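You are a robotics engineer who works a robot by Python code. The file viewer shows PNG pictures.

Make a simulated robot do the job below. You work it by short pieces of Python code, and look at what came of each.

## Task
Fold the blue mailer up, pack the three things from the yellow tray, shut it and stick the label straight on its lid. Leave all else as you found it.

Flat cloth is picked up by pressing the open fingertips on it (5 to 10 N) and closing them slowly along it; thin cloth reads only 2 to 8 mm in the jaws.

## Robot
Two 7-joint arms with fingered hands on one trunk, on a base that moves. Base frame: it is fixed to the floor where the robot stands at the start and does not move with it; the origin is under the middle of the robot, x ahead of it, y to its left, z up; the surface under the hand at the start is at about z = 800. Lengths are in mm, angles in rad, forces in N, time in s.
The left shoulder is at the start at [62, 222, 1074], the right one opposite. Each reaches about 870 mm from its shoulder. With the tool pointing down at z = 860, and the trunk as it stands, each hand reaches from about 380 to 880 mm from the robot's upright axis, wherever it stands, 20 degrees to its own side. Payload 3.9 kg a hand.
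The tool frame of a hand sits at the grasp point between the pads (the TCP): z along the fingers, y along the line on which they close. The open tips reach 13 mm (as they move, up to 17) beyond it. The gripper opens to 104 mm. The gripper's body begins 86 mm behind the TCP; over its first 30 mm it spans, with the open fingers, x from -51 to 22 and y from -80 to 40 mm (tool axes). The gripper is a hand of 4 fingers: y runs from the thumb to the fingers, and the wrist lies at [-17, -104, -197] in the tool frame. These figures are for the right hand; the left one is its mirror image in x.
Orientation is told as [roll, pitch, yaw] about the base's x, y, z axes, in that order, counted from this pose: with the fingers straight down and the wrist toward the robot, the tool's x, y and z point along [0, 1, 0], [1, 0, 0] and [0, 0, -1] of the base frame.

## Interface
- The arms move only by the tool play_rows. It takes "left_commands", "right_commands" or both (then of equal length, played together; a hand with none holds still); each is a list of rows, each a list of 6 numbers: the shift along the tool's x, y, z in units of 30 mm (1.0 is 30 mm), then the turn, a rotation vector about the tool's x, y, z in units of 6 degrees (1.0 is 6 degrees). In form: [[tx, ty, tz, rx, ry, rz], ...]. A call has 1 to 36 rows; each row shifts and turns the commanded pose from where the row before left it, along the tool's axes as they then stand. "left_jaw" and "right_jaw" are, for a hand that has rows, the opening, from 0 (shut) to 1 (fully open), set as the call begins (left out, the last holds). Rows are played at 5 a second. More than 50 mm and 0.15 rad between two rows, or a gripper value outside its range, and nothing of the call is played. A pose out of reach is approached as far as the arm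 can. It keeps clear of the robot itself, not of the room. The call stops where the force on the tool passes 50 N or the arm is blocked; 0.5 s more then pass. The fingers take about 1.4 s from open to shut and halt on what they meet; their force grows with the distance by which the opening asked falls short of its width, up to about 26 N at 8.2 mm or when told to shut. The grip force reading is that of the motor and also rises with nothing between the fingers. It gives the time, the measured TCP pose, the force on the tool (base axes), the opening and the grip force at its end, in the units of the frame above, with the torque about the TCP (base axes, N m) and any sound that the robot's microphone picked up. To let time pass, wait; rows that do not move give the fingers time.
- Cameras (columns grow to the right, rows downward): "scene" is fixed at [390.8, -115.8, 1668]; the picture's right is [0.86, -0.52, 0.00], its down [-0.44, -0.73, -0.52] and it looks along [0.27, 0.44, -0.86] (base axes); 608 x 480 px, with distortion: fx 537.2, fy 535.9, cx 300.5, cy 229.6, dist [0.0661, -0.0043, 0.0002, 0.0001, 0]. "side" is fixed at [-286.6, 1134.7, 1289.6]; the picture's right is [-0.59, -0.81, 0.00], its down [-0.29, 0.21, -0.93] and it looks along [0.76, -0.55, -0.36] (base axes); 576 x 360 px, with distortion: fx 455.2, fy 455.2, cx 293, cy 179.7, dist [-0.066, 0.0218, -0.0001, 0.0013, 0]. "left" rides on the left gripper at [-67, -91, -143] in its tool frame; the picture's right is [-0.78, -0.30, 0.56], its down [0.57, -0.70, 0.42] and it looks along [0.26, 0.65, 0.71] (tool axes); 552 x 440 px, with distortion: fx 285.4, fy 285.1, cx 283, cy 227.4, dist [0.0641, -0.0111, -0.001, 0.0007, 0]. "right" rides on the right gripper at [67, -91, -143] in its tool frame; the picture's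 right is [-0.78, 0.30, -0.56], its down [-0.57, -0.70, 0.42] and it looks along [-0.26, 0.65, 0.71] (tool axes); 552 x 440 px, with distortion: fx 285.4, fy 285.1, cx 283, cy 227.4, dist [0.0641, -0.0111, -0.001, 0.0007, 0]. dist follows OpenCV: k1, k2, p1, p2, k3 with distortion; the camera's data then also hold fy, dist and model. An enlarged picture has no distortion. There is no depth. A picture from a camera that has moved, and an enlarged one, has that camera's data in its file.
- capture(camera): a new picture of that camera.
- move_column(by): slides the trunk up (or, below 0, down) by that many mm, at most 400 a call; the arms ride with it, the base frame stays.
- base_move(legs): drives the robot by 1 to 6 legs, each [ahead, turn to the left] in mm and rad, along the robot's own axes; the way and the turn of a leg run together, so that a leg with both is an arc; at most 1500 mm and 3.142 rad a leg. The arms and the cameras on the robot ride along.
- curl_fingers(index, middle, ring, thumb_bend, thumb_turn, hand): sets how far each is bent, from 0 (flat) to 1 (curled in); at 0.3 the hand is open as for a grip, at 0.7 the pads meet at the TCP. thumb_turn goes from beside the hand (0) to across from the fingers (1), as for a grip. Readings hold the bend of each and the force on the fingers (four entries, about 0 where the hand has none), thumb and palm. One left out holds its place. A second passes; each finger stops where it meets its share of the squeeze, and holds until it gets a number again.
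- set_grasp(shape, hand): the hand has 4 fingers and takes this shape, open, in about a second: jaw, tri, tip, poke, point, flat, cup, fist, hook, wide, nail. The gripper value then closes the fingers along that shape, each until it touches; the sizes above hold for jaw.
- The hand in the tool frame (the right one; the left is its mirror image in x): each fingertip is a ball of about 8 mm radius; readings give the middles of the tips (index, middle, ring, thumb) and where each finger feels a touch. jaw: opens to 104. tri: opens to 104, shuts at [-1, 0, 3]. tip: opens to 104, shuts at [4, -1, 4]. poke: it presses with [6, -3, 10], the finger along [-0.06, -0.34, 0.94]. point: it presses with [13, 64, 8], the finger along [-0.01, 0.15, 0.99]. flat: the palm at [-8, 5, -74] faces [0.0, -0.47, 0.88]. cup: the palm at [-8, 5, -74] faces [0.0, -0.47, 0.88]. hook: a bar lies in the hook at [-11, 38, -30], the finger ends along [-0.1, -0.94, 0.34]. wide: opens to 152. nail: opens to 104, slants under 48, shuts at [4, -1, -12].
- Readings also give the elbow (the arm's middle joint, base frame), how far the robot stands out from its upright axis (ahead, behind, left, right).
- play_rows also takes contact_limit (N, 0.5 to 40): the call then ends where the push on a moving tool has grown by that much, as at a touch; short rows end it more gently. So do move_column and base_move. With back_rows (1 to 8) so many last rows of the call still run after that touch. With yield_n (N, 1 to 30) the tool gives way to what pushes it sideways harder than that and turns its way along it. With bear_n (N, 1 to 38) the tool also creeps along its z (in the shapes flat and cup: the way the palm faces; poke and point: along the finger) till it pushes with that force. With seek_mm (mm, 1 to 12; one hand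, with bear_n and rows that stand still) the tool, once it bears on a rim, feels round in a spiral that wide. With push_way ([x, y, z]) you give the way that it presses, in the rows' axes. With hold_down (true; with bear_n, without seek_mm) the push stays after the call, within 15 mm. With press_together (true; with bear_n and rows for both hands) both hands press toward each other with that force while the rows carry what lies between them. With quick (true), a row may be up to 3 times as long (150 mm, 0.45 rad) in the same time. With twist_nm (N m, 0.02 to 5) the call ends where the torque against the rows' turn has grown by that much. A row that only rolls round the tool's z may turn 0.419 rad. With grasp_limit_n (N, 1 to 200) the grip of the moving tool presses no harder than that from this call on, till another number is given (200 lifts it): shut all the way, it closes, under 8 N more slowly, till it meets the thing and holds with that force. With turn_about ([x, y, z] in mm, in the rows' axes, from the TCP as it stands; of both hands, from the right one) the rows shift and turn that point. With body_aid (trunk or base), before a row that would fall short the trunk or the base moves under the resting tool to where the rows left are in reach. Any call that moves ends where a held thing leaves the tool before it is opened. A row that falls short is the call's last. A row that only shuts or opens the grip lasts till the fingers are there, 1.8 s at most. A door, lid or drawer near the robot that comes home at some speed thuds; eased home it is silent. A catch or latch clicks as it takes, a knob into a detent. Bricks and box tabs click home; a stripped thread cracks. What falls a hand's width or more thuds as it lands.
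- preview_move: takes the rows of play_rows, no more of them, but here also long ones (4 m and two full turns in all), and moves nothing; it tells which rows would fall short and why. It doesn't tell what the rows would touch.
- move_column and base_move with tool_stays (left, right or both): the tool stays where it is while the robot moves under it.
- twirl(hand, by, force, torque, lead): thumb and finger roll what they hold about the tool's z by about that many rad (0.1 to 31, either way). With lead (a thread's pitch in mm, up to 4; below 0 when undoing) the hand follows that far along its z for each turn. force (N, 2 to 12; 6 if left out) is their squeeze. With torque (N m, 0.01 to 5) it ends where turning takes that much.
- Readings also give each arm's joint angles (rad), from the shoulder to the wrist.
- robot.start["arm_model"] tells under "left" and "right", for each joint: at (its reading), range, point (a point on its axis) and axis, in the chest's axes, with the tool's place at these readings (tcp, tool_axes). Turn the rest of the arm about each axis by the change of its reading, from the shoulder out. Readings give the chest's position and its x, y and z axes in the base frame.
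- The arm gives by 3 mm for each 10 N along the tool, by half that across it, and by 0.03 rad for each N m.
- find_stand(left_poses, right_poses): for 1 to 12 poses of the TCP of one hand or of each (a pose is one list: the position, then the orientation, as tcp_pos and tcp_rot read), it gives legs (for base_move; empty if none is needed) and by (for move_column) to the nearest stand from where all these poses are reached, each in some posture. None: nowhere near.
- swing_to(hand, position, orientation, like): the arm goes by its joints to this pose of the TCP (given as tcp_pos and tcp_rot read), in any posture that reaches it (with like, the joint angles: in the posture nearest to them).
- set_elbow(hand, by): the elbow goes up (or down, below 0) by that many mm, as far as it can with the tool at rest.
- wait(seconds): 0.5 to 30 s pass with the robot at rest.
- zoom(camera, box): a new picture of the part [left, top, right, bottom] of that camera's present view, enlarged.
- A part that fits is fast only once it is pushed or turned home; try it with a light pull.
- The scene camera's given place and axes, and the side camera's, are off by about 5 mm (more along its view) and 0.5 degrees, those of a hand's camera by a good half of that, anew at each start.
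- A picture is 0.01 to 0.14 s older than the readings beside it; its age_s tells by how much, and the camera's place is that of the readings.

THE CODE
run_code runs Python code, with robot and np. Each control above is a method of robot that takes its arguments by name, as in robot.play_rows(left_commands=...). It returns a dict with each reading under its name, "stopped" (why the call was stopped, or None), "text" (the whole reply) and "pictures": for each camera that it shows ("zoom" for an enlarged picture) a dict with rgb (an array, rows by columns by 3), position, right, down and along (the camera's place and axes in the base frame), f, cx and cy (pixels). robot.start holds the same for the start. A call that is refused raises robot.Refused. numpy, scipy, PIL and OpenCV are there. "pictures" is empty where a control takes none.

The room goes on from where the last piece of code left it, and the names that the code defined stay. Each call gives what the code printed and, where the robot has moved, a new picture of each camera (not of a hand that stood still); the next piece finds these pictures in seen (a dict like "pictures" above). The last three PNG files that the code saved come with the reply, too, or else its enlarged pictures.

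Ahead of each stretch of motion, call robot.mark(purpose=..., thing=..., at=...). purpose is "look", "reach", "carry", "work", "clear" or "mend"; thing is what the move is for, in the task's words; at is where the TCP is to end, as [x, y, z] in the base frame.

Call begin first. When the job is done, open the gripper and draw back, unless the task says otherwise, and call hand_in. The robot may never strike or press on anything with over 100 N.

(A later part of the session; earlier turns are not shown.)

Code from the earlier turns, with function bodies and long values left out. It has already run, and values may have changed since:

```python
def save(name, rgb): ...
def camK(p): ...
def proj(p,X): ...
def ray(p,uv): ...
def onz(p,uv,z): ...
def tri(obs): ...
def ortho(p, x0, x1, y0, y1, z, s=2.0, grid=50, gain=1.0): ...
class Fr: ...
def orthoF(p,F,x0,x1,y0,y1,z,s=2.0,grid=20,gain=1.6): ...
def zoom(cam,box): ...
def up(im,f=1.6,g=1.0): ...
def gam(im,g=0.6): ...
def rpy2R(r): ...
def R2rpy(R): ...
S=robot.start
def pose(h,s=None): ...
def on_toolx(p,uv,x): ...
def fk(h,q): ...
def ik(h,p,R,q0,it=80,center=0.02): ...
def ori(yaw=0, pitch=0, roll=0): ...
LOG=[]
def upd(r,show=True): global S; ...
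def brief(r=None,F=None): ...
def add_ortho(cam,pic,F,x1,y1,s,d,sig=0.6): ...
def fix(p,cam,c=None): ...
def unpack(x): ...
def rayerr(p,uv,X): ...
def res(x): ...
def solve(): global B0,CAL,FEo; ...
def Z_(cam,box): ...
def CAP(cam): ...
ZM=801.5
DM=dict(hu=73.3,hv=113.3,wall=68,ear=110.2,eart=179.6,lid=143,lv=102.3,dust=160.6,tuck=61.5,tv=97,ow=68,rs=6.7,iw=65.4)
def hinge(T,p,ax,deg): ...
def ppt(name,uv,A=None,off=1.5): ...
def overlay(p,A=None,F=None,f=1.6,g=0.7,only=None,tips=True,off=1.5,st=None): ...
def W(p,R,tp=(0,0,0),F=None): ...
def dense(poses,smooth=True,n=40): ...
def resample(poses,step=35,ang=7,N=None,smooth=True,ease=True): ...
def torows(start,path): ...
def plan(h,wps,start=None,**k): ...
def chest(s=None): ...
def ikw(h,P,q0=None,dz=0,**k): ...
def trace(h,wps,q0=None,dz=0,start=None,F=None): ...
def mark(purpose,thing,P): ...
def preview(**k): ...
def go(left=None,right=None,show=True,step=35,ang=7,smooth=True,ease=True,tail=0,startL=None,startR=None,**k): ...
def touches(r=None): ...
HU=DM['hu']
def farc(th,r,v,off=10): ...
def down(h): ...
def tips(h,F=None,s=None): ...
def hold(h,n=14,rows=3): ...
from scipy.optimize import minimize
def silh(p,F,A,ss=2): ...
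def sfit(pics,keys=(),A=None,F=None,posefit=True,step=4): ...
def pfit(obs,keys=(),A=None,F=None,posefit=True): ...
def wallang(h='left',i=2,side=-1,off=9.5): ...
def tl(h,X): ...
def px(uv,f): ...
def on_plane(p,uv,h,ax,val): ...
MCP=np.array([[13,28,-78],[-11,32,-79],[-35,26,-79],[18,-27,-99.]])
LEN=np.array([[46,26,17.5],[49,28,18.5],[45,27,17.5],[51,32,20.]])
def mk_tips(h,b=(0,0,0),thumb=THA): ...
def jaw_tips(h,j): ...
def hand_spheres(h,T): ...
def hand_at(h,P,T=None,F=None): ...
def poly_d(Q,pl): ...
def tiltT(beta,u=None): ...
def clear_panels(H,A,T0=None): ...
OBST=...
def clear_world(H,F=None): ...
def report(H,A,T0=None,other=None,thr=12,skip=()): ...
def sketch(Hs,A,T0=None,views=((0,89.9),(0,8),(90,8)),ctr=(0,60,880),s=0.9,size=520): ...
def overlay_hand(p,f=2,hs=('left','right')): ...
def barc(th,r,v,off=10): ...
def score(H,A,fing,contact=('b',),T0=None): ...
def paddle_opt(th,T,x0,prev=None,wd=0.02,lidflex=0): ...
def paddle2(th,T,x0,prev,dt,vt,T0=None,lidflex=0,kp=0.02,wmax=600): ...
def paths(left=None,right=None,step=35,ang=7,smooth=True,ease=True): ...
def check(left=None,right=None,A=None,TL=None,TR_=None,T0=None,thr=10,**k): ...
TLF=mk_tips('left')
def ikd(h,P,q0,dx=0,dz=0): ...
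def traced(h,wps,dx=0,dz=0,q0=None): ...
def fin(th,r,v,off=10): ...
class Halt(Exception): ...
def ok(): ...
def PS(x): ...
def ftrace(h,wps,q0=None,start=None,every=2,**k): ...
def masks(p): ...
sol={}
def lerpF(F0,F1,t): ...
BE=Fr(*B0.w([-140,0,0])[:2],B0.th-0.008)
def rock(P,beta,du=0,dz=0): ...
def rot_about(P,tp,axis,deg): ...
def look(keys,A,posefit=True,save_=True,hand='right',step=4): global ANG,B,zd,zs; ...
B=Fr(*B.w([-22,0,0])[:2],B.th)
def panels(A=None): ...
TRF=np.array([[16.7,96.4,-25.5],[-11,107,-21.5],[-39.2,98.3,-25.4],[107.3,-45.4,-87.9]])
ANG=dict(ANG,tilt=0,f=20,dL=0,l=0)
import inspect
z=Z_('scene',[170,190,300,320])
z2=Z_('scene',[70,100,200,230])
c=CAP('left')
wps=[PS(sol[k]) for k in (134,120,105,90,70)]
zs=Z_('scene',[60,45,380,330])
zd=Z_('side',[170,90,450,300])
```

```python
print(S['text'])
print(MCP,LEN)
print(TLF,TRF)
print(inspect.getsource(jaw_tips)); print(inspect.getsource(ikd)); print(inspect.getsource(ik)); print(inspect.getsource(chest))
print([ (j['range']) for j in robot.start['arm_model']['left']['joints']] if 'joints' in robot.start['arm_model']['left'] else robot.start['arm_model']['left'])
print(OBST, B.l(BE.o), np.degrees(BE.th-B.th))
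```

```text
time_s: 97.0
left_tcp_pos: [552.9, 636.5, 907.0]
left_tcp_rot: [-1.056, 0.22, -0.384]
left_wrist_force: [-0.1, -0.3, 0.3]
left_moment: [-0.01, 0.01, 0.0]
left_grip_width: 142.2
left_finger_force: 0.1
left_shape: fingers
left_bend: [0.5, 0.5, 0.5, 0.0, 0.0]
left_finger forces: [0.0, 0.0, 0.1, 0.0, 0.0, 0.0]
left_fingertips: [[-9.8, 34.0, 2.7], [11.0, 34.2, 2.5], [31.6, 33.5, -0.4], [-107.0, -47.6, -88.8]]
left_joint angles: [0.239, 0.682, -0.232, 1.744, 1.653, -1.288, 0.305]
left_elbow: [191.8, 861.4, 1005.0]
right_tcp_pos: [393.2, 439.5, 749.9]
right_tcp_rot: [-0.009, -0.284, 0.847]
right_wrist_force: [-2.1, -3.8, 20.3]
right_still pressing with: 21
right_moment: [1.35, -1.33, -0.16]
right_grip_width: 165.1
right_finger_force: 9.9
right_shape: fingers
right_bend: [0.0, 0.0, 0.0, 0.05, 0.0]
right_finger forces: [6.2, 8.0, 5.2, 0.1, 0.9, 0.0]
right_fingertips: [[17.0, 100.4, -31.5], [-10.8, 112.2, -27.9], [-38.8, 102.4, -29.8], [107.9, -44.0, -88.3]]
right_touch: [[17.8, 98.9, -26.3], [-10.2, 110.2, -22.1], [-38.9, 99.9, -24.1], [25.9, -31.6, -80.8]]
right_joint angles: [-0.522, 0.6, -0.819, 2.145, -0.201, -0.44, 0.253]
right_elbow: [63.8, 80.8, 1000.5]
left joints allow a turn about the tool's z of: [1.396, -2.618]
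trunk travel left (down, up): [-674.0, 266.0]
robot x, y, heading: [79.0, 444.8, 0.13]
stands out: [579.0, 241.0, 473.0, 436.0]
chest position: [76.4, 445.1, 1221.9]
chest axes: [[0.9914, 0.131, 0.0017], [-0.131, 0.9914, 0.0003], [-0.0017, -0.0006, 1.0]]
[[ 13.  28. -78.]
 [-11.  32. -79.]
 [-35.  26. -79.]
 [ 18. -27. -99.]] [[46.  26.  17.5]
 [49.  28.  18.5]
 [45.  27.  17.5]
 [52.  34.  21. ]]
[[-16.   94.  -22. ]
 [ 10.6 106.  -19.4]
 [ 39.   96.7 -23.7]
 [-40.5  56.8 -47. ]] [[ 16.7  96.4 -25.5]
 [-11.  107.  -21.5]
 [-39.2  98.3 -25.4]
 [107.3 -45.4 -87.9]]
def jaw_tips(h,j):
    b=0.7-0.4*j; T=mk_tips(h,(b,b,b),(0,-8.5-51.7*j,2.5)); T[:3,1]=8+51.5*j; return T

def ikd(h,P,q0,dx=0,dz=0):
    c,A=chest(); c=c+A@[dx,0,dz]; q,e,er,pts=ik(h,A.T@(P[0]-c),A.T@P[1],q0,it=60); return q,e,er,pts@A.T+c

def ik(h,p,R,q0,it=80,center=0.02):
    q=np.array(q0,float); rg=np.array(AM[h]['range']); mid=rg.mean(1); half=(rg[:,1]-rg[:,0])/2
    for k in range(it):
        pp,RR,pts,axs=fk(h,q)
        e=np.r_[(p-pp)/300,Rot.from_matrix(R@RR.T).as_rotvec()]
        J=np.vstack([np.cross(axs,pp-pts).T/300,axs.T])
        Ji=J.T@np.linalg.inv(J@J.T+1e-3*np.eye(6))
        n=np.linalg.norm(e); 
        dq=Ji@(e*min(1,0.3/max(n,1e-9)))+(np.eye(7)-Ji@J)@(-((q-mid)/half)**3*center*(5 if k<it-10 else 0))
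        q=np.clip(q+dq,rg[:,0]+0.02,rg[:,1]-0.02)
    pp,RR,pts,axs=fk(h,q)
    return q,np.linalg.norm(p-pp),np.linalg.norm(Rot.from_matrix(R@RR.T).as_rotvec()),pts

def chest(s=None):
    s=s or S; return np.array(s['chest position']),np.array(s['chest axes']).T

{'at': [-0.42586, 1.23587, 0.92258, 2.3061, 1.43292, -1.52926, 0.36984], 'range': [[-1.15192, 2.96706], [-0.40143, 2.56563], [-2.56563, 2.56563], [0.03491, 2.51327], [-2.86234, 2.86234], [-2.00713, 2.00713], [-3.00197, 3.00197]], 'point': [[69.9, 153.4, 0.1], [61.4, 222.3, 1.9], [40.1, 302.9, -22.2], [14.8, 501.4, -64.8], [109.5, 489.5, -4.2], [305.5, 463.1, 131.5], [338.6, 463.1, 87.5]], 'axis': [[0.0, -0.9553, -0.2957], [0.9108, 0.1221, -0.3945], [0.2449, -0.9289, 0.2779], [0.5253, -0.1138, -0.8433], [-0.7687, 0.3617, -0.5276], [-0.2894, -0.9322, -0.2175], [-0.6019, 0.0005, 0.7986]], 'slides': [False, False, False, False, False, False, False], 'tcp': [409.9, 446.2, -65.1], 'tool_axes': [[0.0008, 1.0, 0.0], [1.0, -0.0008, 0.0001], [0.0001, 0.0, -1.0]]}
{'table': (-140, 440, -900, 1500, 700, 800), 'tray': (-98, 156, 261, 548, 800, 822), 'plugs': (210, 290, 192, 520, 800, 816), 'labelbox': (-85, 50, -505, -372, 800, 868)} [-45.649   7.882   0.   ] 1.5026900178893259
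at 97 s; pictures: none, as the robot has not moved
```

```python
TLS=mk_tips('left',(0,0,0),(107,-47.6,-88.8)); TRS=mk_tips('right',(0,0,0),(107,-47.6,-88.8))
def PT(x,T,i=1): return W(x[:3],ori(*x[3:]),T[i])
def solve(h,T,A,pan,tgt,x0,pref,kp=0.05,kt=0.03,cl=5,other=None,soft={},gap=0,tipsel=None,verbose=True,wt=(1,1)):
    "fingertips touch the outer face of panel pan near sheet point tgt=(u,v)"
    C0,r,L=hand_spheres(h,T); fin_=np.array([l[:2]!='th' and l[-1] in 'T3' and l[:-1] in('idx','mid','ring') for l in L])
    tipT=np.array([l in (tipsel or ('idxT','midT','ringT')) for l in L]); PP=panels(A); Tp,pl=PP[pan]
    def parts(x):
        H=hand_at(h,PT(x,T),T); D={}
        for n,(Tn,pn) in PP.items():
            Q=(H[0]-Tn[:3,3])@Tn[:3,:3]; D[n]=np.hypot(poly_d(Q[:,:2],pn),Q[:,2]-ZM)-1.5-r
        Q=(H[0]-Tp[:3,3])@Tp[:3,:3]; ii=np.where(tipT)[0]
        w=np.exp((Q[ii,2]-Q[ii,2].max())/1.0); w/=w.sum(); c=w@Q[ii]; nrm=ZM-Q[ii,2].max()
        viol=sum((np.maximum(0,(np.where(fin_,-0.7,1.5) if n==pan else soft.get(n,cl))-dd)**2).sum() for n,dd in D.items())+sum((np.maximum(0,(8 if n=='table' else 14)-dd)**2).sum() for n,dd in clear_world(H).items())
        if other is not None: viol+=(np.maximum(0,15-(np.linalg.norm(H[0][::2,None]-other[0][::2],axis=-1)-r[::2,None]-other[1][::2]).min(1))**2).sum()
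        return H,c,nrm,viol,L[ii[w.argmax()]]
    def cost(x):
        H,c,nrm,viol,_=parts(x)
        return viol+3*(nrm-9.5-gap)**2+kt*(wt[0]*(c[0]-tgt[0])**2+wt[1]*(c[1]-tgt[1])**2)+(np.array(kp)*(x[3:]-pref)**2).sum()
    x=minimize(cost,np.array(x0,float),method='BFGS',options=dict(maxiter=60,eps=0.02,gtol=0.02)).x
    H,c,nrm,viol,lab=parts(x)
    if verbose: print({k:round(float(v)) for k,v in A.items() if k in('f','b',pan)},np.round(x),lab,'at',np.round(c[:2]),'n %.1f'%nrm,report(H,A,other=other,thr=6))
    return x
def pp(n,uv,A,off=0):
    T,_=panels(A)[n]; return T[:3,:3]@np.array([uv[0],uv[1],ZM+off])+T[:3,3]
import time; t0=time.time()
HR=hand_at('right',pose('right'))
se={}; 
for e,b,d,r_,pref in [(0,70,52,28,(-60,-5,0)),(30,77,52,28,(-62,-5,0)),(60,77,52,28,(-65,-5,0)),(90,72,52,26,(-68,-5,0)),(120,67,52,24,(-68,-5,0)),(150,62,52,24,(-68,-5,0)),(172,60,52,24,(-68,-5,0))]:
    A=dict(ANG,b=b,l=2,ebL=e); tgt=(HU+r_,110.2+d); x0=np.r_[pp('ebL',tgt,A,-10)+([20,0,0] if e<50 else [-20,0,0] if e>100 else [0,0,0]),pref]
    se[e]=solve('left',TLS,A,'ebL',tgt,x0,pref,other=HR)
print(time.time()-t0)
traced('left',[PT(se[e],TLS) for e in se])
```

```text
{'f': 17, 'b': 70, 'ebL': 0} [118. 175. 840. -49.   9.  23.] idxT at [107. 167.] n 7.6 ebL[idx3 -8 idx2 -4 idxT -2 mid2 1]
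{'f': 17, 'b': 77, 'ebL': 30} [ 86. 170. 846. -42.   1.  34.] idxT at [102. 163.] n 9.1 ebL[idx3 -10 idx2 -8 idxT -0 mid2 1]
{'f': 17, 'b': 77, 'ebL': 60} [ 69. 145. 834. -66.  -4.  -1.] idxT at [101. 162.] n 9.6 ebL[idxT 0 idx3 0 idx2 1]
{'f': 17, 'b': 72, 'ebL': 90} [ 40. 120. 841. -68.  -5.  -0.] midT at [ 99. 162.] n 9.5 ebL[midT -0 idxT 2 mid3 3 idx3 4]
{'f': 17, 'b': 67, 'ebL': 120} [ 36.  92. 843. -68.  -5.  -0.] midT at [ 97. 163.] n 9.5 ebL[midT -0 mid3 4]
{'f': 17, 'b': 62, 'ebL': 150} [ 31.  51. 833. -68.  -5.   0.] ringT at [ 97. 163.] n 9.5 ebL[ringT 0 ring3 4]
{'f': 17, 'b': 60, 'ebL': 172} [ 47.  41. 825. -68.  -5.   0.] ringT at [ 97. 162.] n 9.5 ebL[ringT 0 ring3 4]
4.529688835144043
  q [-0.34  0.95 -0.45  2.17  0.3  -0.5  -0.13] err 0 0.00 elbow [-395.  446. 1049.] wrist [-82. 310. 971.]
  q [-0.43  0.9  -0.57  2.29 -0.28 -0.77  0.18] err 0 0.00 elbow [-421.  432. 1042.] wrist [-134.  244.  993.]
  q [ 0.18  1.39 -0.71  2.2   1.38 -0.74 -0.48] err 0 0.00 elbow [-281.  501. 1157.] wrist [  -3.  328. 1026.]
  q [ 0.15  1.42 -0.72  2.32  1.26 -0.74 -0.39] err 0 0.00 elbow [-287.  503. 1163.] wrist [ -27.  302. 1036.]
  q [ 0.18  1.35 -0.77  2.35  1.14 -0.78 -0.28] err 0 0.00 elbow [-280.  498. 1146.] wrist [ -30.  275. 1038.]
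  q [ 0.23  1.23 -0.87  2.34  0.97 -0.84 -0.16] err 0 0.00 elbow [-267.  484. 1113.] wrist [ -35.  233. 1028.]
  q [ 0.28  1.16 -0.91  2.28  0.96 -0.85 -0.16] err 0 0.00 elbow [-252.  474. 1100.] wrist [ -19.  224. 1020.]
at 97 s; pictures: none, as the robot has not moved
```

```python
def pushsim(h,T,wps,A,key,pan,start=None,Af=None,other=None,step=10,ang=3,every=2,amax=185,pans=None):
    A=dict(A); ps=resample([start or pose(h)]+list(wps),step=step,ang=ang,ease=False); pans=pans or [pan]
    for i,P in enumerate(ps):
        H=hand_at(h,P,T); C,r,L=H
        def cl(a):
            AA=dict(A,**{key:a}); 
            if Af: AA.update(Af(a))
            best=None; PP=panels(AA)
            for n in pans:
                Tn,pn=PP[n]; Q=(C-Tn[:3,3])@Tn[:3,:3]; pd=poly_d(Q[:,:2],pn); d=np.hypot(pd,Q[:,2]-ZM)-1.5-r; j=d.argmin()
                if best is None or d[j]<best[0]: best=(d[j],j,Q[j],pd[j],AA,n)
            return best
        a=A[key]; d,j,q,pd,AA,n=cl(a); wrong=False
        while d<-0.1 and a<amax:
            if q[2]>ZM: wrong=True; break
            a+=0.7; d,j,q,pd,AA,n=cl(a)
        A[key]=a
        rep=report(H,AA,other=other,thr=5,skip=pans)
        if i%every==0 or i==len(ps)-1 or wrong: print(i,np.round(B.l(P[0]+P[1]@T[1])),'%s=%.0f'%(key,a),('%s %s at %s edge%.0f°'%(L[j],n,np.round(q[:2]),np.degrees(np.arctan2(pd,ZM-q[2]))) if d<1 else 'gap %.0f'%d),'WRONG SIDE' if wrong else '',rep)
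    return ps
X=lambda *x: PT(np.array(x,float),TLS)
bf=lambda e: dict(b=np.interp(e,[0,8,60,90,120,150,180],[69,76,77,72,67,62,60]))
eb_in=[X(150,165,890,-55,-10,-25),X(138,165,840,-78,0,0)]
eb_push=[X(100,160,834,-78,0,0),X(68,143,836,-74,-3,0),X(44,120,840,-70,-5,0),X(35,90,840,-68,-5,0),X(34,58,833,-68,-5,0),X(47,42,825,-68,-5,0)]
print(B.l(pose('left')[0]+pose('left')[1]@TLS[1]))
_=pushsim('left',TLS,eb_in+eb_push,dict(ANG,ebL=-1,l=2),'ebL','ebL',Af=bf,other=HR)
_=trace('left',eb_in+eb_push)
```

```text
[201.461 102.907 884.185]
0 [197. 109. 886.] ebL=-1 gap 77  
2 [189. 121. 889.] ebL=-1 gap 77  
4 [182. 132. 892.] ebL=-1 gap 77  
6 [175. 141. 893.] ebL=-1 gap 72  
8 [169. 149. 894.] ebL=-1 gap 67  
10 [163. 156. 894.] ebL=-1 gap 61  
12 [157. 161. 893.] ebL=-1 gap 55  
14 [153. 164. 891.] ebL=-1 gap 49  dL[idx2 4 idx3 4]
16 [148. 166. 890.] ebL=-1 gap 44  dL[idx2 1 idx3 2 idxT 5]
18 [147. 167. 886.] ebL=-1 gap 38  dL[idx2 5]
20 [147. 167. 877.] ebL=-1 gap 29  
22 [147. 168. 865.] ebL=-1 gap 20  
24 [146. 167. 853.] ebL=-1 gap 15  
26 [143. 166. 843.] ebL=-1 gap 10  
28 [133. 165. 838.] ebL=-1 idx3 ebL at [130. 176.] edge25°  
30 [113. 162. 835.] ebL=12 idx2 ebL at [126. 175.] edge1°  
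32 [ 95. 158. 833.] ebL=28 idx2 ebL at [120. 174.] edge0°  
34 [ 80. 151. 834.] ebL=43 idx2 ebL at [118. 172.] edge0°  
36 [ 67. 142. 836.] ebL=60 idxT ebL at [102. 165.] edge0°  
38 [ 54. 133. 839.] ebL=75 idxT ebL at [100. 172.] edge0°  
40 [ 44. 120. 840.] ebL=90 midT ebL at [101. 150.] edge0°  
42 [ 37. 103. 840.] ebL=110 midT ebL at [ 96. 157.] edge0°  
44 [ 34.  84. 840.] ebL=127 midT ebL at [ 92. 167.] edge0°  
46 [ 34.  65. 835.] ebL=143 ringT ebL at [101. 151.] edge0°  
48 [ 40.  48. 829.] ebL=161 ringT ebL at [ 96. 159.] edge0°  
49 [ 47.  42. 825.] ebL=172 ringT ebL at [ 97. 161.] edge0°  
  q [ 0.37  1.09 -0.44  1.84  1.68 -1.34 -0.29] err 0 0.00 elbow [-223.  465. 1101.] wrist [ 113.  358. 1082.]
  q [ 0.31  1.05 -0.51  1.76  1.6  -1.12 -1.02] err 0 0.00 elbow [-235.  460. 1084.] wrist [ 100.  372. 1017.]
  q [ 0.19  1.12 -0.49  1.9   1.59 -1.05 -0.98] err 0 0.00 elbow [-264.  474. 1092.] wrist [  62.  367. 1011.]
  q [ 0.1   1.22 -0.52  2.11  1.45 -0.95 -0.75] err 0 0.00 elbow [-288.  488. 1113.] wrist [  19.  338. 1024.]
  q [ 0.05  1.29 -0.57  2.27  1.27 -0.88 -0.49] err 0 0.00 elbow [-299.  494. 1128.] wrist [ -16.  305. 1035.]
  q [ 0.07  1.26 -0.65  2.34  1.11 -0.87 -0.32] err 0 0.00 elbow [-296.  491. 1118.] wrist [ -32.  272. 1035.]
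  q [ 0.14  1.17 -0.76  2.33  0.98 -0.9  -0.23] err 0 0.00 elbow [-282.  479. 1096.] wrist [ -33.  240. 1028.]
  q [ 0.21  1.11 -0.82  2.28  0.95 -0.91 -0.2 ] err 0 0.00 elbow [-265.  469. 1083.] wrist [ -20.  224. 1020.]
at 97 s; pictures: none, as the robot has not moved
```

```python
eb_in=[X(168,168,880,-55,-10,-25),X(142,168,840,-78,0,0)]
mark('reach','blue mailer back-left ear',eb_in[-1])
upd(robot.curl_fingers(index=0,middle=0,ring=0,hand='left'),False); ok()
mark('work','blue mailer back-left ear',eb_push[-1])
go(left=eb_in+eb_push,step=28,ang=7)
print(S['left_fingertips'],S.get('left_touch'))
zs=Z_('scene',[90,50,250,200]); save('a.png',overlay(zs,dict(b=62,ebL=170),f=2))
```

```text
t 103.2 stopped: None
  L box [ -3.2 136.7 813.7] rpy [ -0.1   4.9 -68.1] F [-0.2  0.1  1.3] w 165.8 ff [0.0, 0.1, 0.5, 0.0, 0.1, 0.1]
  R box [-81.1 -44.6 749.9] rpy [ -0.5 -16.3  42. ] F [-0.8 -2.8 20.1] w 165.6 ff [6.2, 8.0, 5.2, 0.0, 0.9, 0.0]
[[-16.3, 96.6, -24.6], [10.9, 105.4, -18.8], [38.5, 96.0, -22.1], [-107.0, -47.6, -88.8]] [None, None, [44.2, 103.9, -21.5], None]
at 103 s; pictures: scene, left, side, a.png
```

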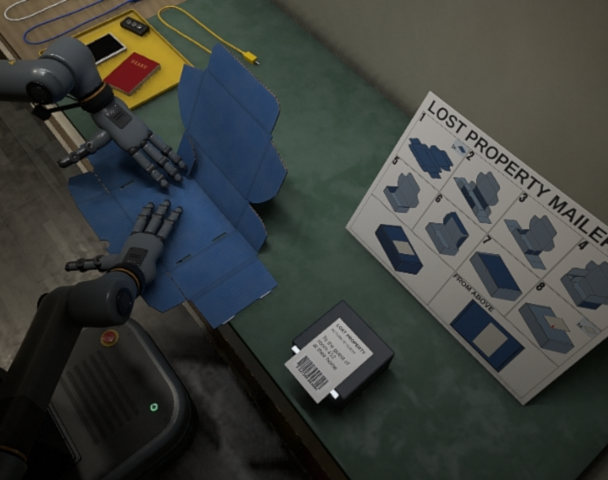

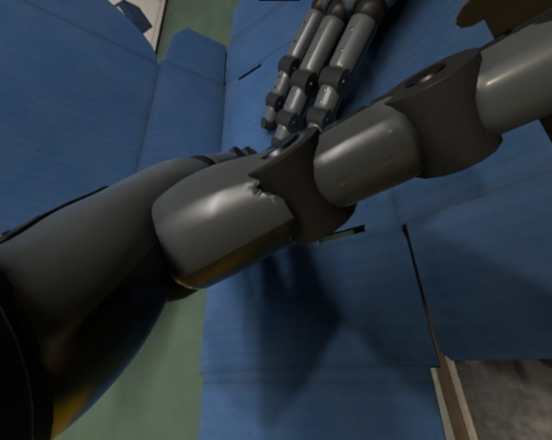

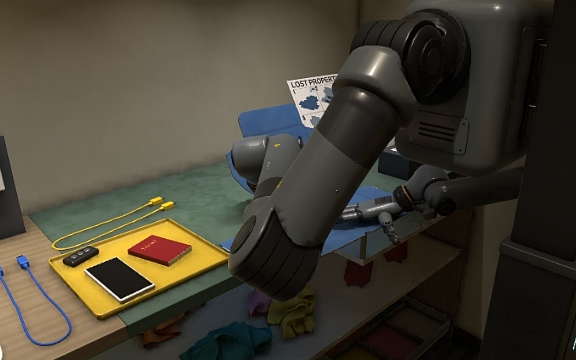

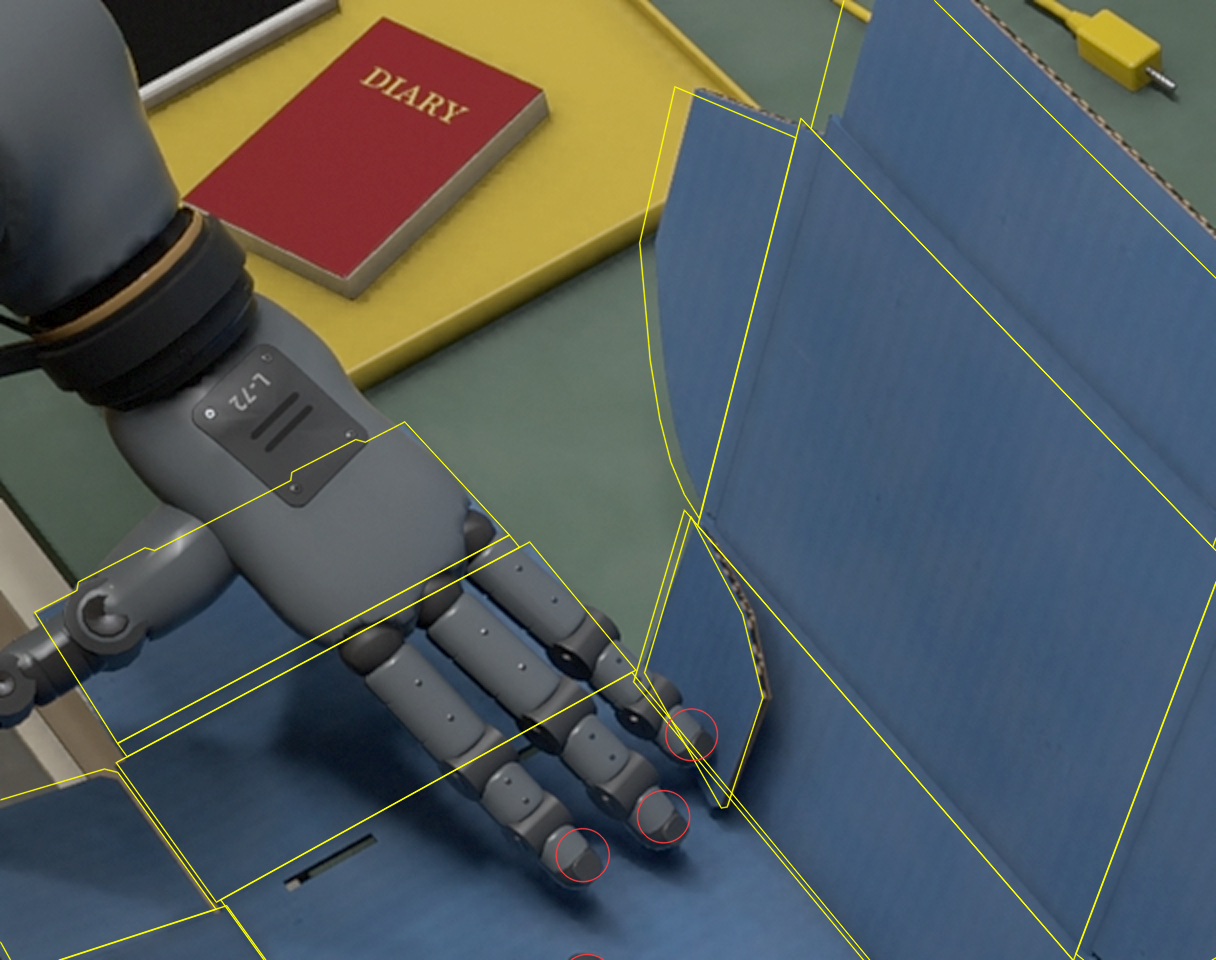

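```python
TRH=mk_tips('right',(0,0,0),(0,-19,3.5))
ANG.update(b=62,l=1,ebL=165,ebR=0,f=20)
def thp(th,r,v,pitch,yaw=0,off=10): return W(farc(th,r,v,off),ori(yaw,pitch,0),TRH[3])
PL_hold=X(43,42,811,-68,-5,0); HL=hand_at('left',PL_hold,TLS)
fw=[W((-160,-24,830),ori(8,3,0),TRH[3]),W((-141,-24,810),ori(6,3,0),TRH[3]),thp(35,63,-24,-7,4),thp(55,62,-24,-17,2),thp(72,60,-24,-24,0),thp(86,56,-24,-30,0)]
for P in fw:
    print(np.round(B.l(P[0]+TRH@P[1].T)).tolist())
def pushsim2(h,T,*a,**k): return pushsim(h,T,*a,**k)
_=pushsim('right',TRH,fw[1:],ANG,'f','f',start=fw[0],other=HL,step=8)
for dx,dz in((0,0),(-100,0),(-60,80),(0,120),(-100,60)):
    print(dx,dz); traced('right',[fw[0],fw[1],fw[3],fw[5]],dx,dz)
```

```text
[[-52.0, 7.0, 861.0], [-36.0, -17.0, 859.0], [-42.0, -47.0, 863.0], [-160.0, -24.0, 830.0]]
[[-32.0, 4.0, 841.0], [-17.0, -22.0, 839.0], [-23.0, -51.0, 843.0], [-141.0, -24.0, 810.0]]
[[-17.0, 0.0, 841.0], [-3.0, -26.0, 837.0], [-10.0, -55.0, 842.0], [-131.0, -24.0, 829.0]]
[[-2.0, -4.0, 838.0], [9.0, -30.0, 832.0], [3.0, -59.0, 839.0], [-117.0, -24.0, 847.0]]
[[12.0, -8.0, 833.0], [22.0, -35.0, 826.0], [15.0, -63.0, 833.0], [-101.0, -24.0, 855.0]]
[[23.0, -8.0, 822.0], [33.0, -35.0, 814.0], [27.0, -63.0, 822.0], [-87.0, -24.0, 857.0]]
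0 [-31. -18. 853.] f=20 gap 8  
2 [-21. -20. 841.] f=20 gap 2  
4 [-10. -23. 836.] f=30 th2 f at [-152.  -21.] edge58°  
6 [ -3. -26. 837.] f=42 th3 f at [-147.  -22.] edge27°  
8 [  4. -28. 835.] f=52 th3 f at [-147.  -22.] edge28°  
10 [ 12. -31. 831.] f=63 th3 f at [-147.  -22.] edge28°  
12 [ 22. -35. 825.] f=76 th3 f at [-146.  -22.] edge23°  
14 [ 33. -35. 814.] f=89 th3 f at [-142.  -22.] edge5°  base[midT 3]
0 0
  q [-0.51  0.47 -1.18  2.33 -0.83 -1.26  0.97] err 0 0.00 elbow [-461. -325.  984.] wrist [-252.  -54. 1025.]
  q [-0.41  0.48 -1.17  2.26 -0.77 -1.27  1.05] err 0 0.00 elbow [-433. -330.  973.] wrist [-234.  -51. 1005.]
  q [-0.26  0.19 -0.99  2.28 -0.37 -1.74  0.78] err 0 0.00 elbow [-382. -255.  939.] wrist [-140.  -42. 1063.]
  q [ 0.04  0.22 -0.86  2.2   0.08 -1.98  0.94] err 0 0.00 elbow [-289. -265.  936.] wrist [ -61.  -41. 1073.]
-100 0
  q [-0.28  0.31 -0.99  2.22 -0.55 -1.31  0.8 ] err 0 0.00 elbow [-491. -290.  946.] wrist [-253.  -54. 1025.]
  q [-0.19  0.35 -0.99  2.14 -0.5  -1.3   0.92] err 0 0.00 elbow [-462. -303.  944.] wrist [-234.  -51. 1005.]
  q [ 0.14  0.29 -0.87  2.11  0.01 -1.76  0.93] err 0 0.00 elbow [-359. -284.  944.] wrist [-140.  -42. 1063.]
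  q [ 0.59  0.57 -0.99  2.02  0.7  -1.72  1.26] err 0 0.00 elbow [-237. -341. 1023.] wrist [ -61.  -41. 1073.]
-60 80
  q [-0.38  0.4  -1.03  2.05 -0.68 -1.08  1.01] err 0 0.00 elbow [-481. -311. 1041.] wrist [-252.  -54. 1025.]
  q [-0.26  0.43 -1.06  1.97 -0.64 -1.1   1.14] err 0 0.00 elbow [-445. -322. 1034.] wrist [-234.  -51. 1005.]
  q [-0.01  0.34 -0.97  2.02 -0.11 -1.53  0.98] err 0 0.00 elbow [-367. -300. 1021.] wrist [-140.  -42. 1063.]
  q [ 0.33  0.47 -1.01  1.94  0.42 -1.63  1.16] err 0 0.00 elbow [-264. -326. 1054.] wrist [ -61.  -41. 1073.]
0 120
  q [-0.49  0.46 -1.09  1.96 -0.87 -0.97  1.2 ] err 0 0.00 elbow [-453. -323. 1099.] wrist [-252.  -54. 1025.]
  q [-0.35  0.48 -1.14  1.88 -0.81 -1.02  1.33] err 0 0.00 elbow [-414. -333. 1087.] wrist [-234.  -51. 1005.]
  q [-0.18  0.38 -1.05  2.01 -0.26 -1.41  1.04] err 0 0.00 elbow [-361. -308. 1066.] wrist [-140.  -42. 1063.]
  q [ 0.1   0.42 -1.02  1.96  0.19 -1.59  1.12] err 0 0.00 elbow [-273. -318. 1071.] wrist [ -61.  -41. 1073.]
-100 60
  q [-0.29  0.35 -0.98  2.06 -0.57 -1.15  0.92] err 0 0.00 elbow [-492. -301. 1009.] wrist [-253.  -54. 1025.]
  q [-0.17  0.39 -1.01  1.97 -0.53 -1.15  1.05] err 0 0.00 elbow [-458. -313. 1007.] wrist [-234.  -51. 1005.]
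  q [ 0.12  0.35 -0.93  1.99  0.01 -1.58  0.99] err 0 0.00 elbow [-365. -300. 1006.] wrist [-140.  -42. 1063.]
  q [ 0.5   0.52 -1.03  1.88  0.58 -1.61  1.2 ] err 0 0.00 elbow [-258. -331. 1061.] wrist [ -61.  -41. 1073.]
at 103 s; pictures: none, as the robot has not moved
```

```python
def XR(*x): return PT(np.array(x,float),TLS,2)
def oarc(th,r,u,s=1,off=9.5):
    t=np.radians(th); return (u,s*(DM['hv']+r*np.cos(t)+off*np.sin(t)),ZM+r*np.sin(t)-off*np.cos(t))
seqL=[PL_hold,X(-20,150,900,-68,-5,0),X(-120,170,845,-70,-5,0),X(-40,125,840,-78,-10,0),X(-33,45,840,-85,-15,0),X(-40,180,880,-75,5,0),XR(-75,245,800,-62,20,0),XR(-62,232,789,-60,22,0),
      XR(*oarc(30,118,-45),-65,22,0),XR(*oarc(60,118,-10),-72,22,0),XR(*oarc(90,118,20),-78,22,0),W((0,90,860),ori(-85,25,0)),W((0,108,835),ori(-88,5,0))]
def ftr(h,wps,dx=0,dz=0,every=3,q0=None,start=None):
    q=S[h+'_joint angles'] if q0 is None else q0; out=[]; c,A=chest(); c=c+A@[dx,0,dz]
    ps=resample([start or pose(h)]+list(wps),step=30,ang=6,ease=False)
    q=ik(h,A.T@(ps[0][0]-c),A.T@ps[0][1],q,it=40,center=0.01)[0]
    for P in ps:
        q,e,er,pts=ik(h,A.T@(P[0]-c),A.T@P[1],q,it=12,center=0.01); out.append(np.r_[q,e])
    out=np.array(out); print('dx',dx,'dz',dz,'maxerr %.0f'%out[:,7].max(),'max joint step %.2f'%np.abs(np.diff(out[:,:7],axis=0)).max())
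    for j in(3,4,5,6): print('  q%d'%(j+1),' '.join('%4.1f'%v for v in out[::every,j]))
    return q
for dx,dz in((-100,0),(0,120),(-60,60)): ftr('left',seqL,dx,dz)
```

```text
dx -100 dz 0 maxerr 0 max joint step 0.19
  q4  2.0  2.1  2.3  2.4  2.2  2.1  2.1  2.1  2.0  1.9  2.0  1.9  1.8  1.8
  q5  1.0  1.2  1.4  1.3  1.3  1.2  1.4  1.8  1.9  1.9  1.9  1.8  1.7  1.5
  q6 -1.1 -1.2 -1.1 -1.0 -1.2 -1.3 -1.1 -1.0 -0.9 -0.9 -1.0 -1.1 -1.1 -1.1
  q7 -0.5 -0.5 -0.6 -0.7 -0.7 -0.5 -0.8 -1.1 -1.4 -1.4 -1.3 -1.1 -1.1 -0.9
dx 0 dz 120 maxerr 0 max joint step 0.26
  q4  1.9  2.2  2.3  2.3  2.2  2.1  2.1  2.0  1.7  1.7  1.9  1.9  1.9  1.9
  q5  0.8  1.0  1.1  1.0  1.0  0.8  1.2  1.8  2.0  2.0  2.0  1.8  1.7  1.4
  q6 -0.9 -0.9 -0.7 -0.6 -0.9 -1.1 -0.8 -0.7 -0.8 -0.9 -0.9 -0.9 -0.9 -0.9
  q7 -0.5 -0.6 -0.7 -0.8 -0.7 -0.6 -0.9 -1.4 -1.9 -1.9 -1.6 -1.5 -1.4 -1.1
dx -60 dz 60 maxerr 0 max joint step 0.18
  q4  2.0  2.2  2.3  2.3  2.2  2.1  2.1  2.0  1.9  1.8  1.9  1.9  1.8  1.9
  q5  0.9  1.1  1.3  1.2  1.2  1.0  1.3  1.8  1.9  1.9  1.9  1.8  1.7  1.5
  q6 -1.0 -1.1 -1.0 -0.8 -1.0 -1.2 -1.0 -0.8 -0.8 -0.9 -1.0 -1.0 -1.0 -1.0
  q7 -0.5 -0.6 -0.6 -0.8 -0.7 -0.6 -0.8 -1.2 -1.6 -1.6 -1.4 -1.3 -1.2 -1.0
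at 103 s; pictures: none, as the robot has not moved
```

```python
PL_hold=X(43,42,813,-68,-5,0)
mark('work','blue mailer base (hold down)',PL_hold)
go(left=[PL_hold],step=14,show=False); ok()
hold('left',22); ok()
print(S['left_fingertips'])
pr=pose('right'); mark('clear','blue mailer base',pr[0]+[0,0,110])
upd(robot.move_column(by=110,tool_stays='left'))
print(S['text'][:300])
```

```text
t 105.1 stopped: None
  L box [ -8.5 136.6 792.3] rpy [  0.5   3.3 -67.8] F [-5.4  6.8 10.6] w 165.9 ff [0.0, 12.6, 3.2, 0.0, 0.0, 0.0]
  R box [-81.5 -44.4 750. ] rpy [ -0.4 -16.2  41.9] F [ 0.8 -2.5 19.7] w 165.6 ff [5.9, 7.8, 5.3, 0.0, 0.7, 0.1]
[[-17.6, 96.3, -24.2], [11.0, 108.4, -20.6], [39.3, 97.0, -25.0], [-107.0, -47.6, -88.8]]
t 106.1 stopped: the held thing left the tool; the commanded pose is now the measured one
  L box [-29.9 139.3 867.2] rpy [  1.9   6.2 -69. ] F [ 0.2 -0.1 -0.3] w 166.0 ff [0.0, 0.1, 0.1, 0.1, 0.0, 0.1]
  R box [-80.  -45.1 758. ] rpy [ -0.3 -16.1  42. ] F [1.6 0.5 3.5] w 164.1 ff [0.8, 2.5, 0.7, 0.0, 0.2, 0.0]
time_s: 106.1
left_tcp_pos: [423.2, 628.0, 867.2]
left_tcp_rot: [0.033, 0.108, -1.09]
left_wrist_force: [0.2, -0.1, -0.3]
left_still pressing with: 22
left_moment: [0.02, 0.0, 0.01]
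left_grip_width: 166.0
left_finger_force: 0.1
left_shape: fingers
left_bend: [0.0, 0.03, 0.0, 0.0, 0.0]
left_finger fo
at 106 s; pictures: scene, right, left, side
```

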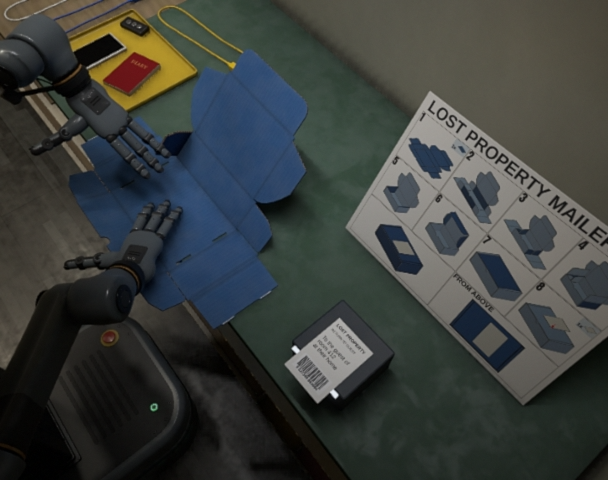

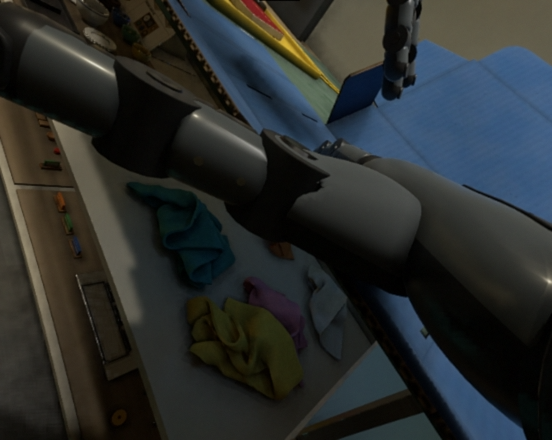

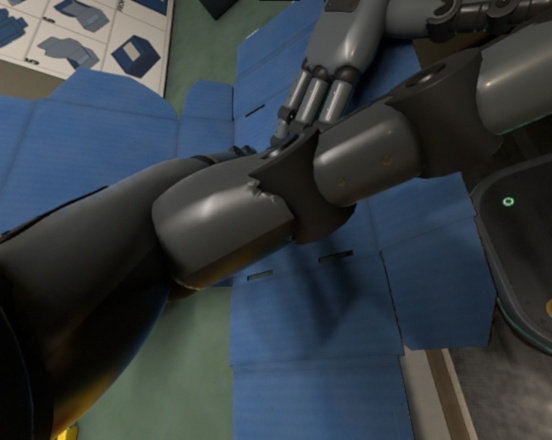

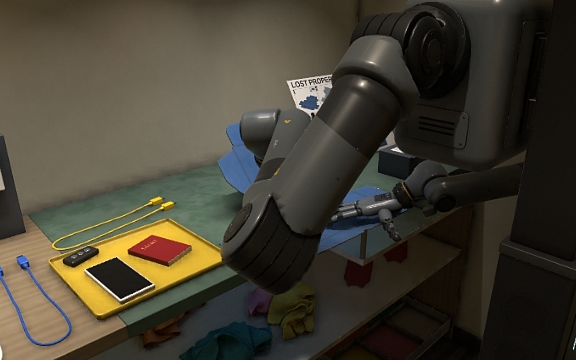

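```python
print(S['text'])
print(LOG[-2]['chest position'],LOG[-2]['left_joint angles'],LOG[-2]['right_joint angles'], LOG[-2].get('left_touch'), LOG[-2]['left_moment'])
ANG.update(b=45,l=0,ebL=95,f=19)
look(['b','l','ebL','f'],ANG,hand='right',step=6)
```

```text
time_s: 106.1
left_tcp_pos: [423.2, 628.0, 867.2]
left_tcp_rot: [0.033, 0.108, -1.09]
left_wrist_force: [0.2, -0.1, -0.3]
left_still pressing with: 22
left_moment: [0.02, 0.0, 0.01]
left_grip_width: 166.0
left_finger_force: 0.1
left_shape: fingers
left_bend: [0.0, 0.03, 0.0, 0.0, 0.0]
left_finger forces: [0.0, 0.1, 0.1, 0.1, 0.0, 0.1]
left_fingertips: [[-17.1, 97.0, -26.2], [10.7, 100.7, -14.0], [38.4, 99.9, -27.6], [-107.0, -47.6, -88.8]]
left_joint angles: [-0.075, 0.867, -0.494, 2.44, 0.853, -1.272, -0.337]
left_elbow: [96.6, 885.7, 1030.3]
right_tcp_pos: [394.4, 439.1, 758.0]
right_tcp_rot: [-0.006, -0.281, 0.847]
right_wrist_force: [1.5, 0.7, 3.5]
right_moment: [0.2, -0.25, 0.01]
right_grip_width: 164.1
right_finger_force: 2.4
right_shape: fingers
right_bend: [0.0, 0.0, 0.0, 0.04, 0.0]
right_finger forces: [0.8, 2.5, 0.7, 0.0, 0.2, 0.0]
right_fingertips: [[16.6, 97.6, -26.2], [-10.6, 107.6, -22.4], [-38.7, 97.5, -25.0], [107.0, -44.6, -87.7]]
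right_touch: [[16.8, 95.1, -19.4], [-11.2, 106.3, -15.8], [-39.6, 96.0, -18.4], -]
right_joint angles: [-0.518, 0.6, -0.819, 2.143, -0.195, -0.442, 0.25]
right_elbow: [62.8, 82.8, 1006.4]
trunk travel left (down, up): [-684.0, 256.0]
robot x, y, heading: [79.1, 444.8, 0.13]
stands out: [448.0, 241.0, 510.0, 436.0]
chest position: [76.0, 444.8, 1228.5]
chest axes: [[0.9914, 0.1307, 0.0019], [-0.1307, 0.9914, 0.0002], [-0.0018, -0.0005, 1.0]]
stopped: the held thing left the tool; the commanded pose is now the measured one
the left hand was carried 22.0 mm aside
[75.7, 444.9, 1221.3] [-0.066, 0.792, -0.56, 2.217, 0.85, -1.107, -0.456] [-0.52, 0.599, -0.817, 2.143, -0.199, -0.443, 0.255] [None, [11.2, 108.0, -17.9], [43.8, 105.3, -23.4], None] [-1.02, -0.69, -0.19]
pose in B0 [-93.5 -10.7] -2.39 deg {'b': np.float64(45.7), 'l': np.float64(1.3), 'ebL': np.float64(98.5), 'f': np.float64(21.2)} cost 1022 -> 542
at 107 s; pictures: a.png, b.png, c.png
```

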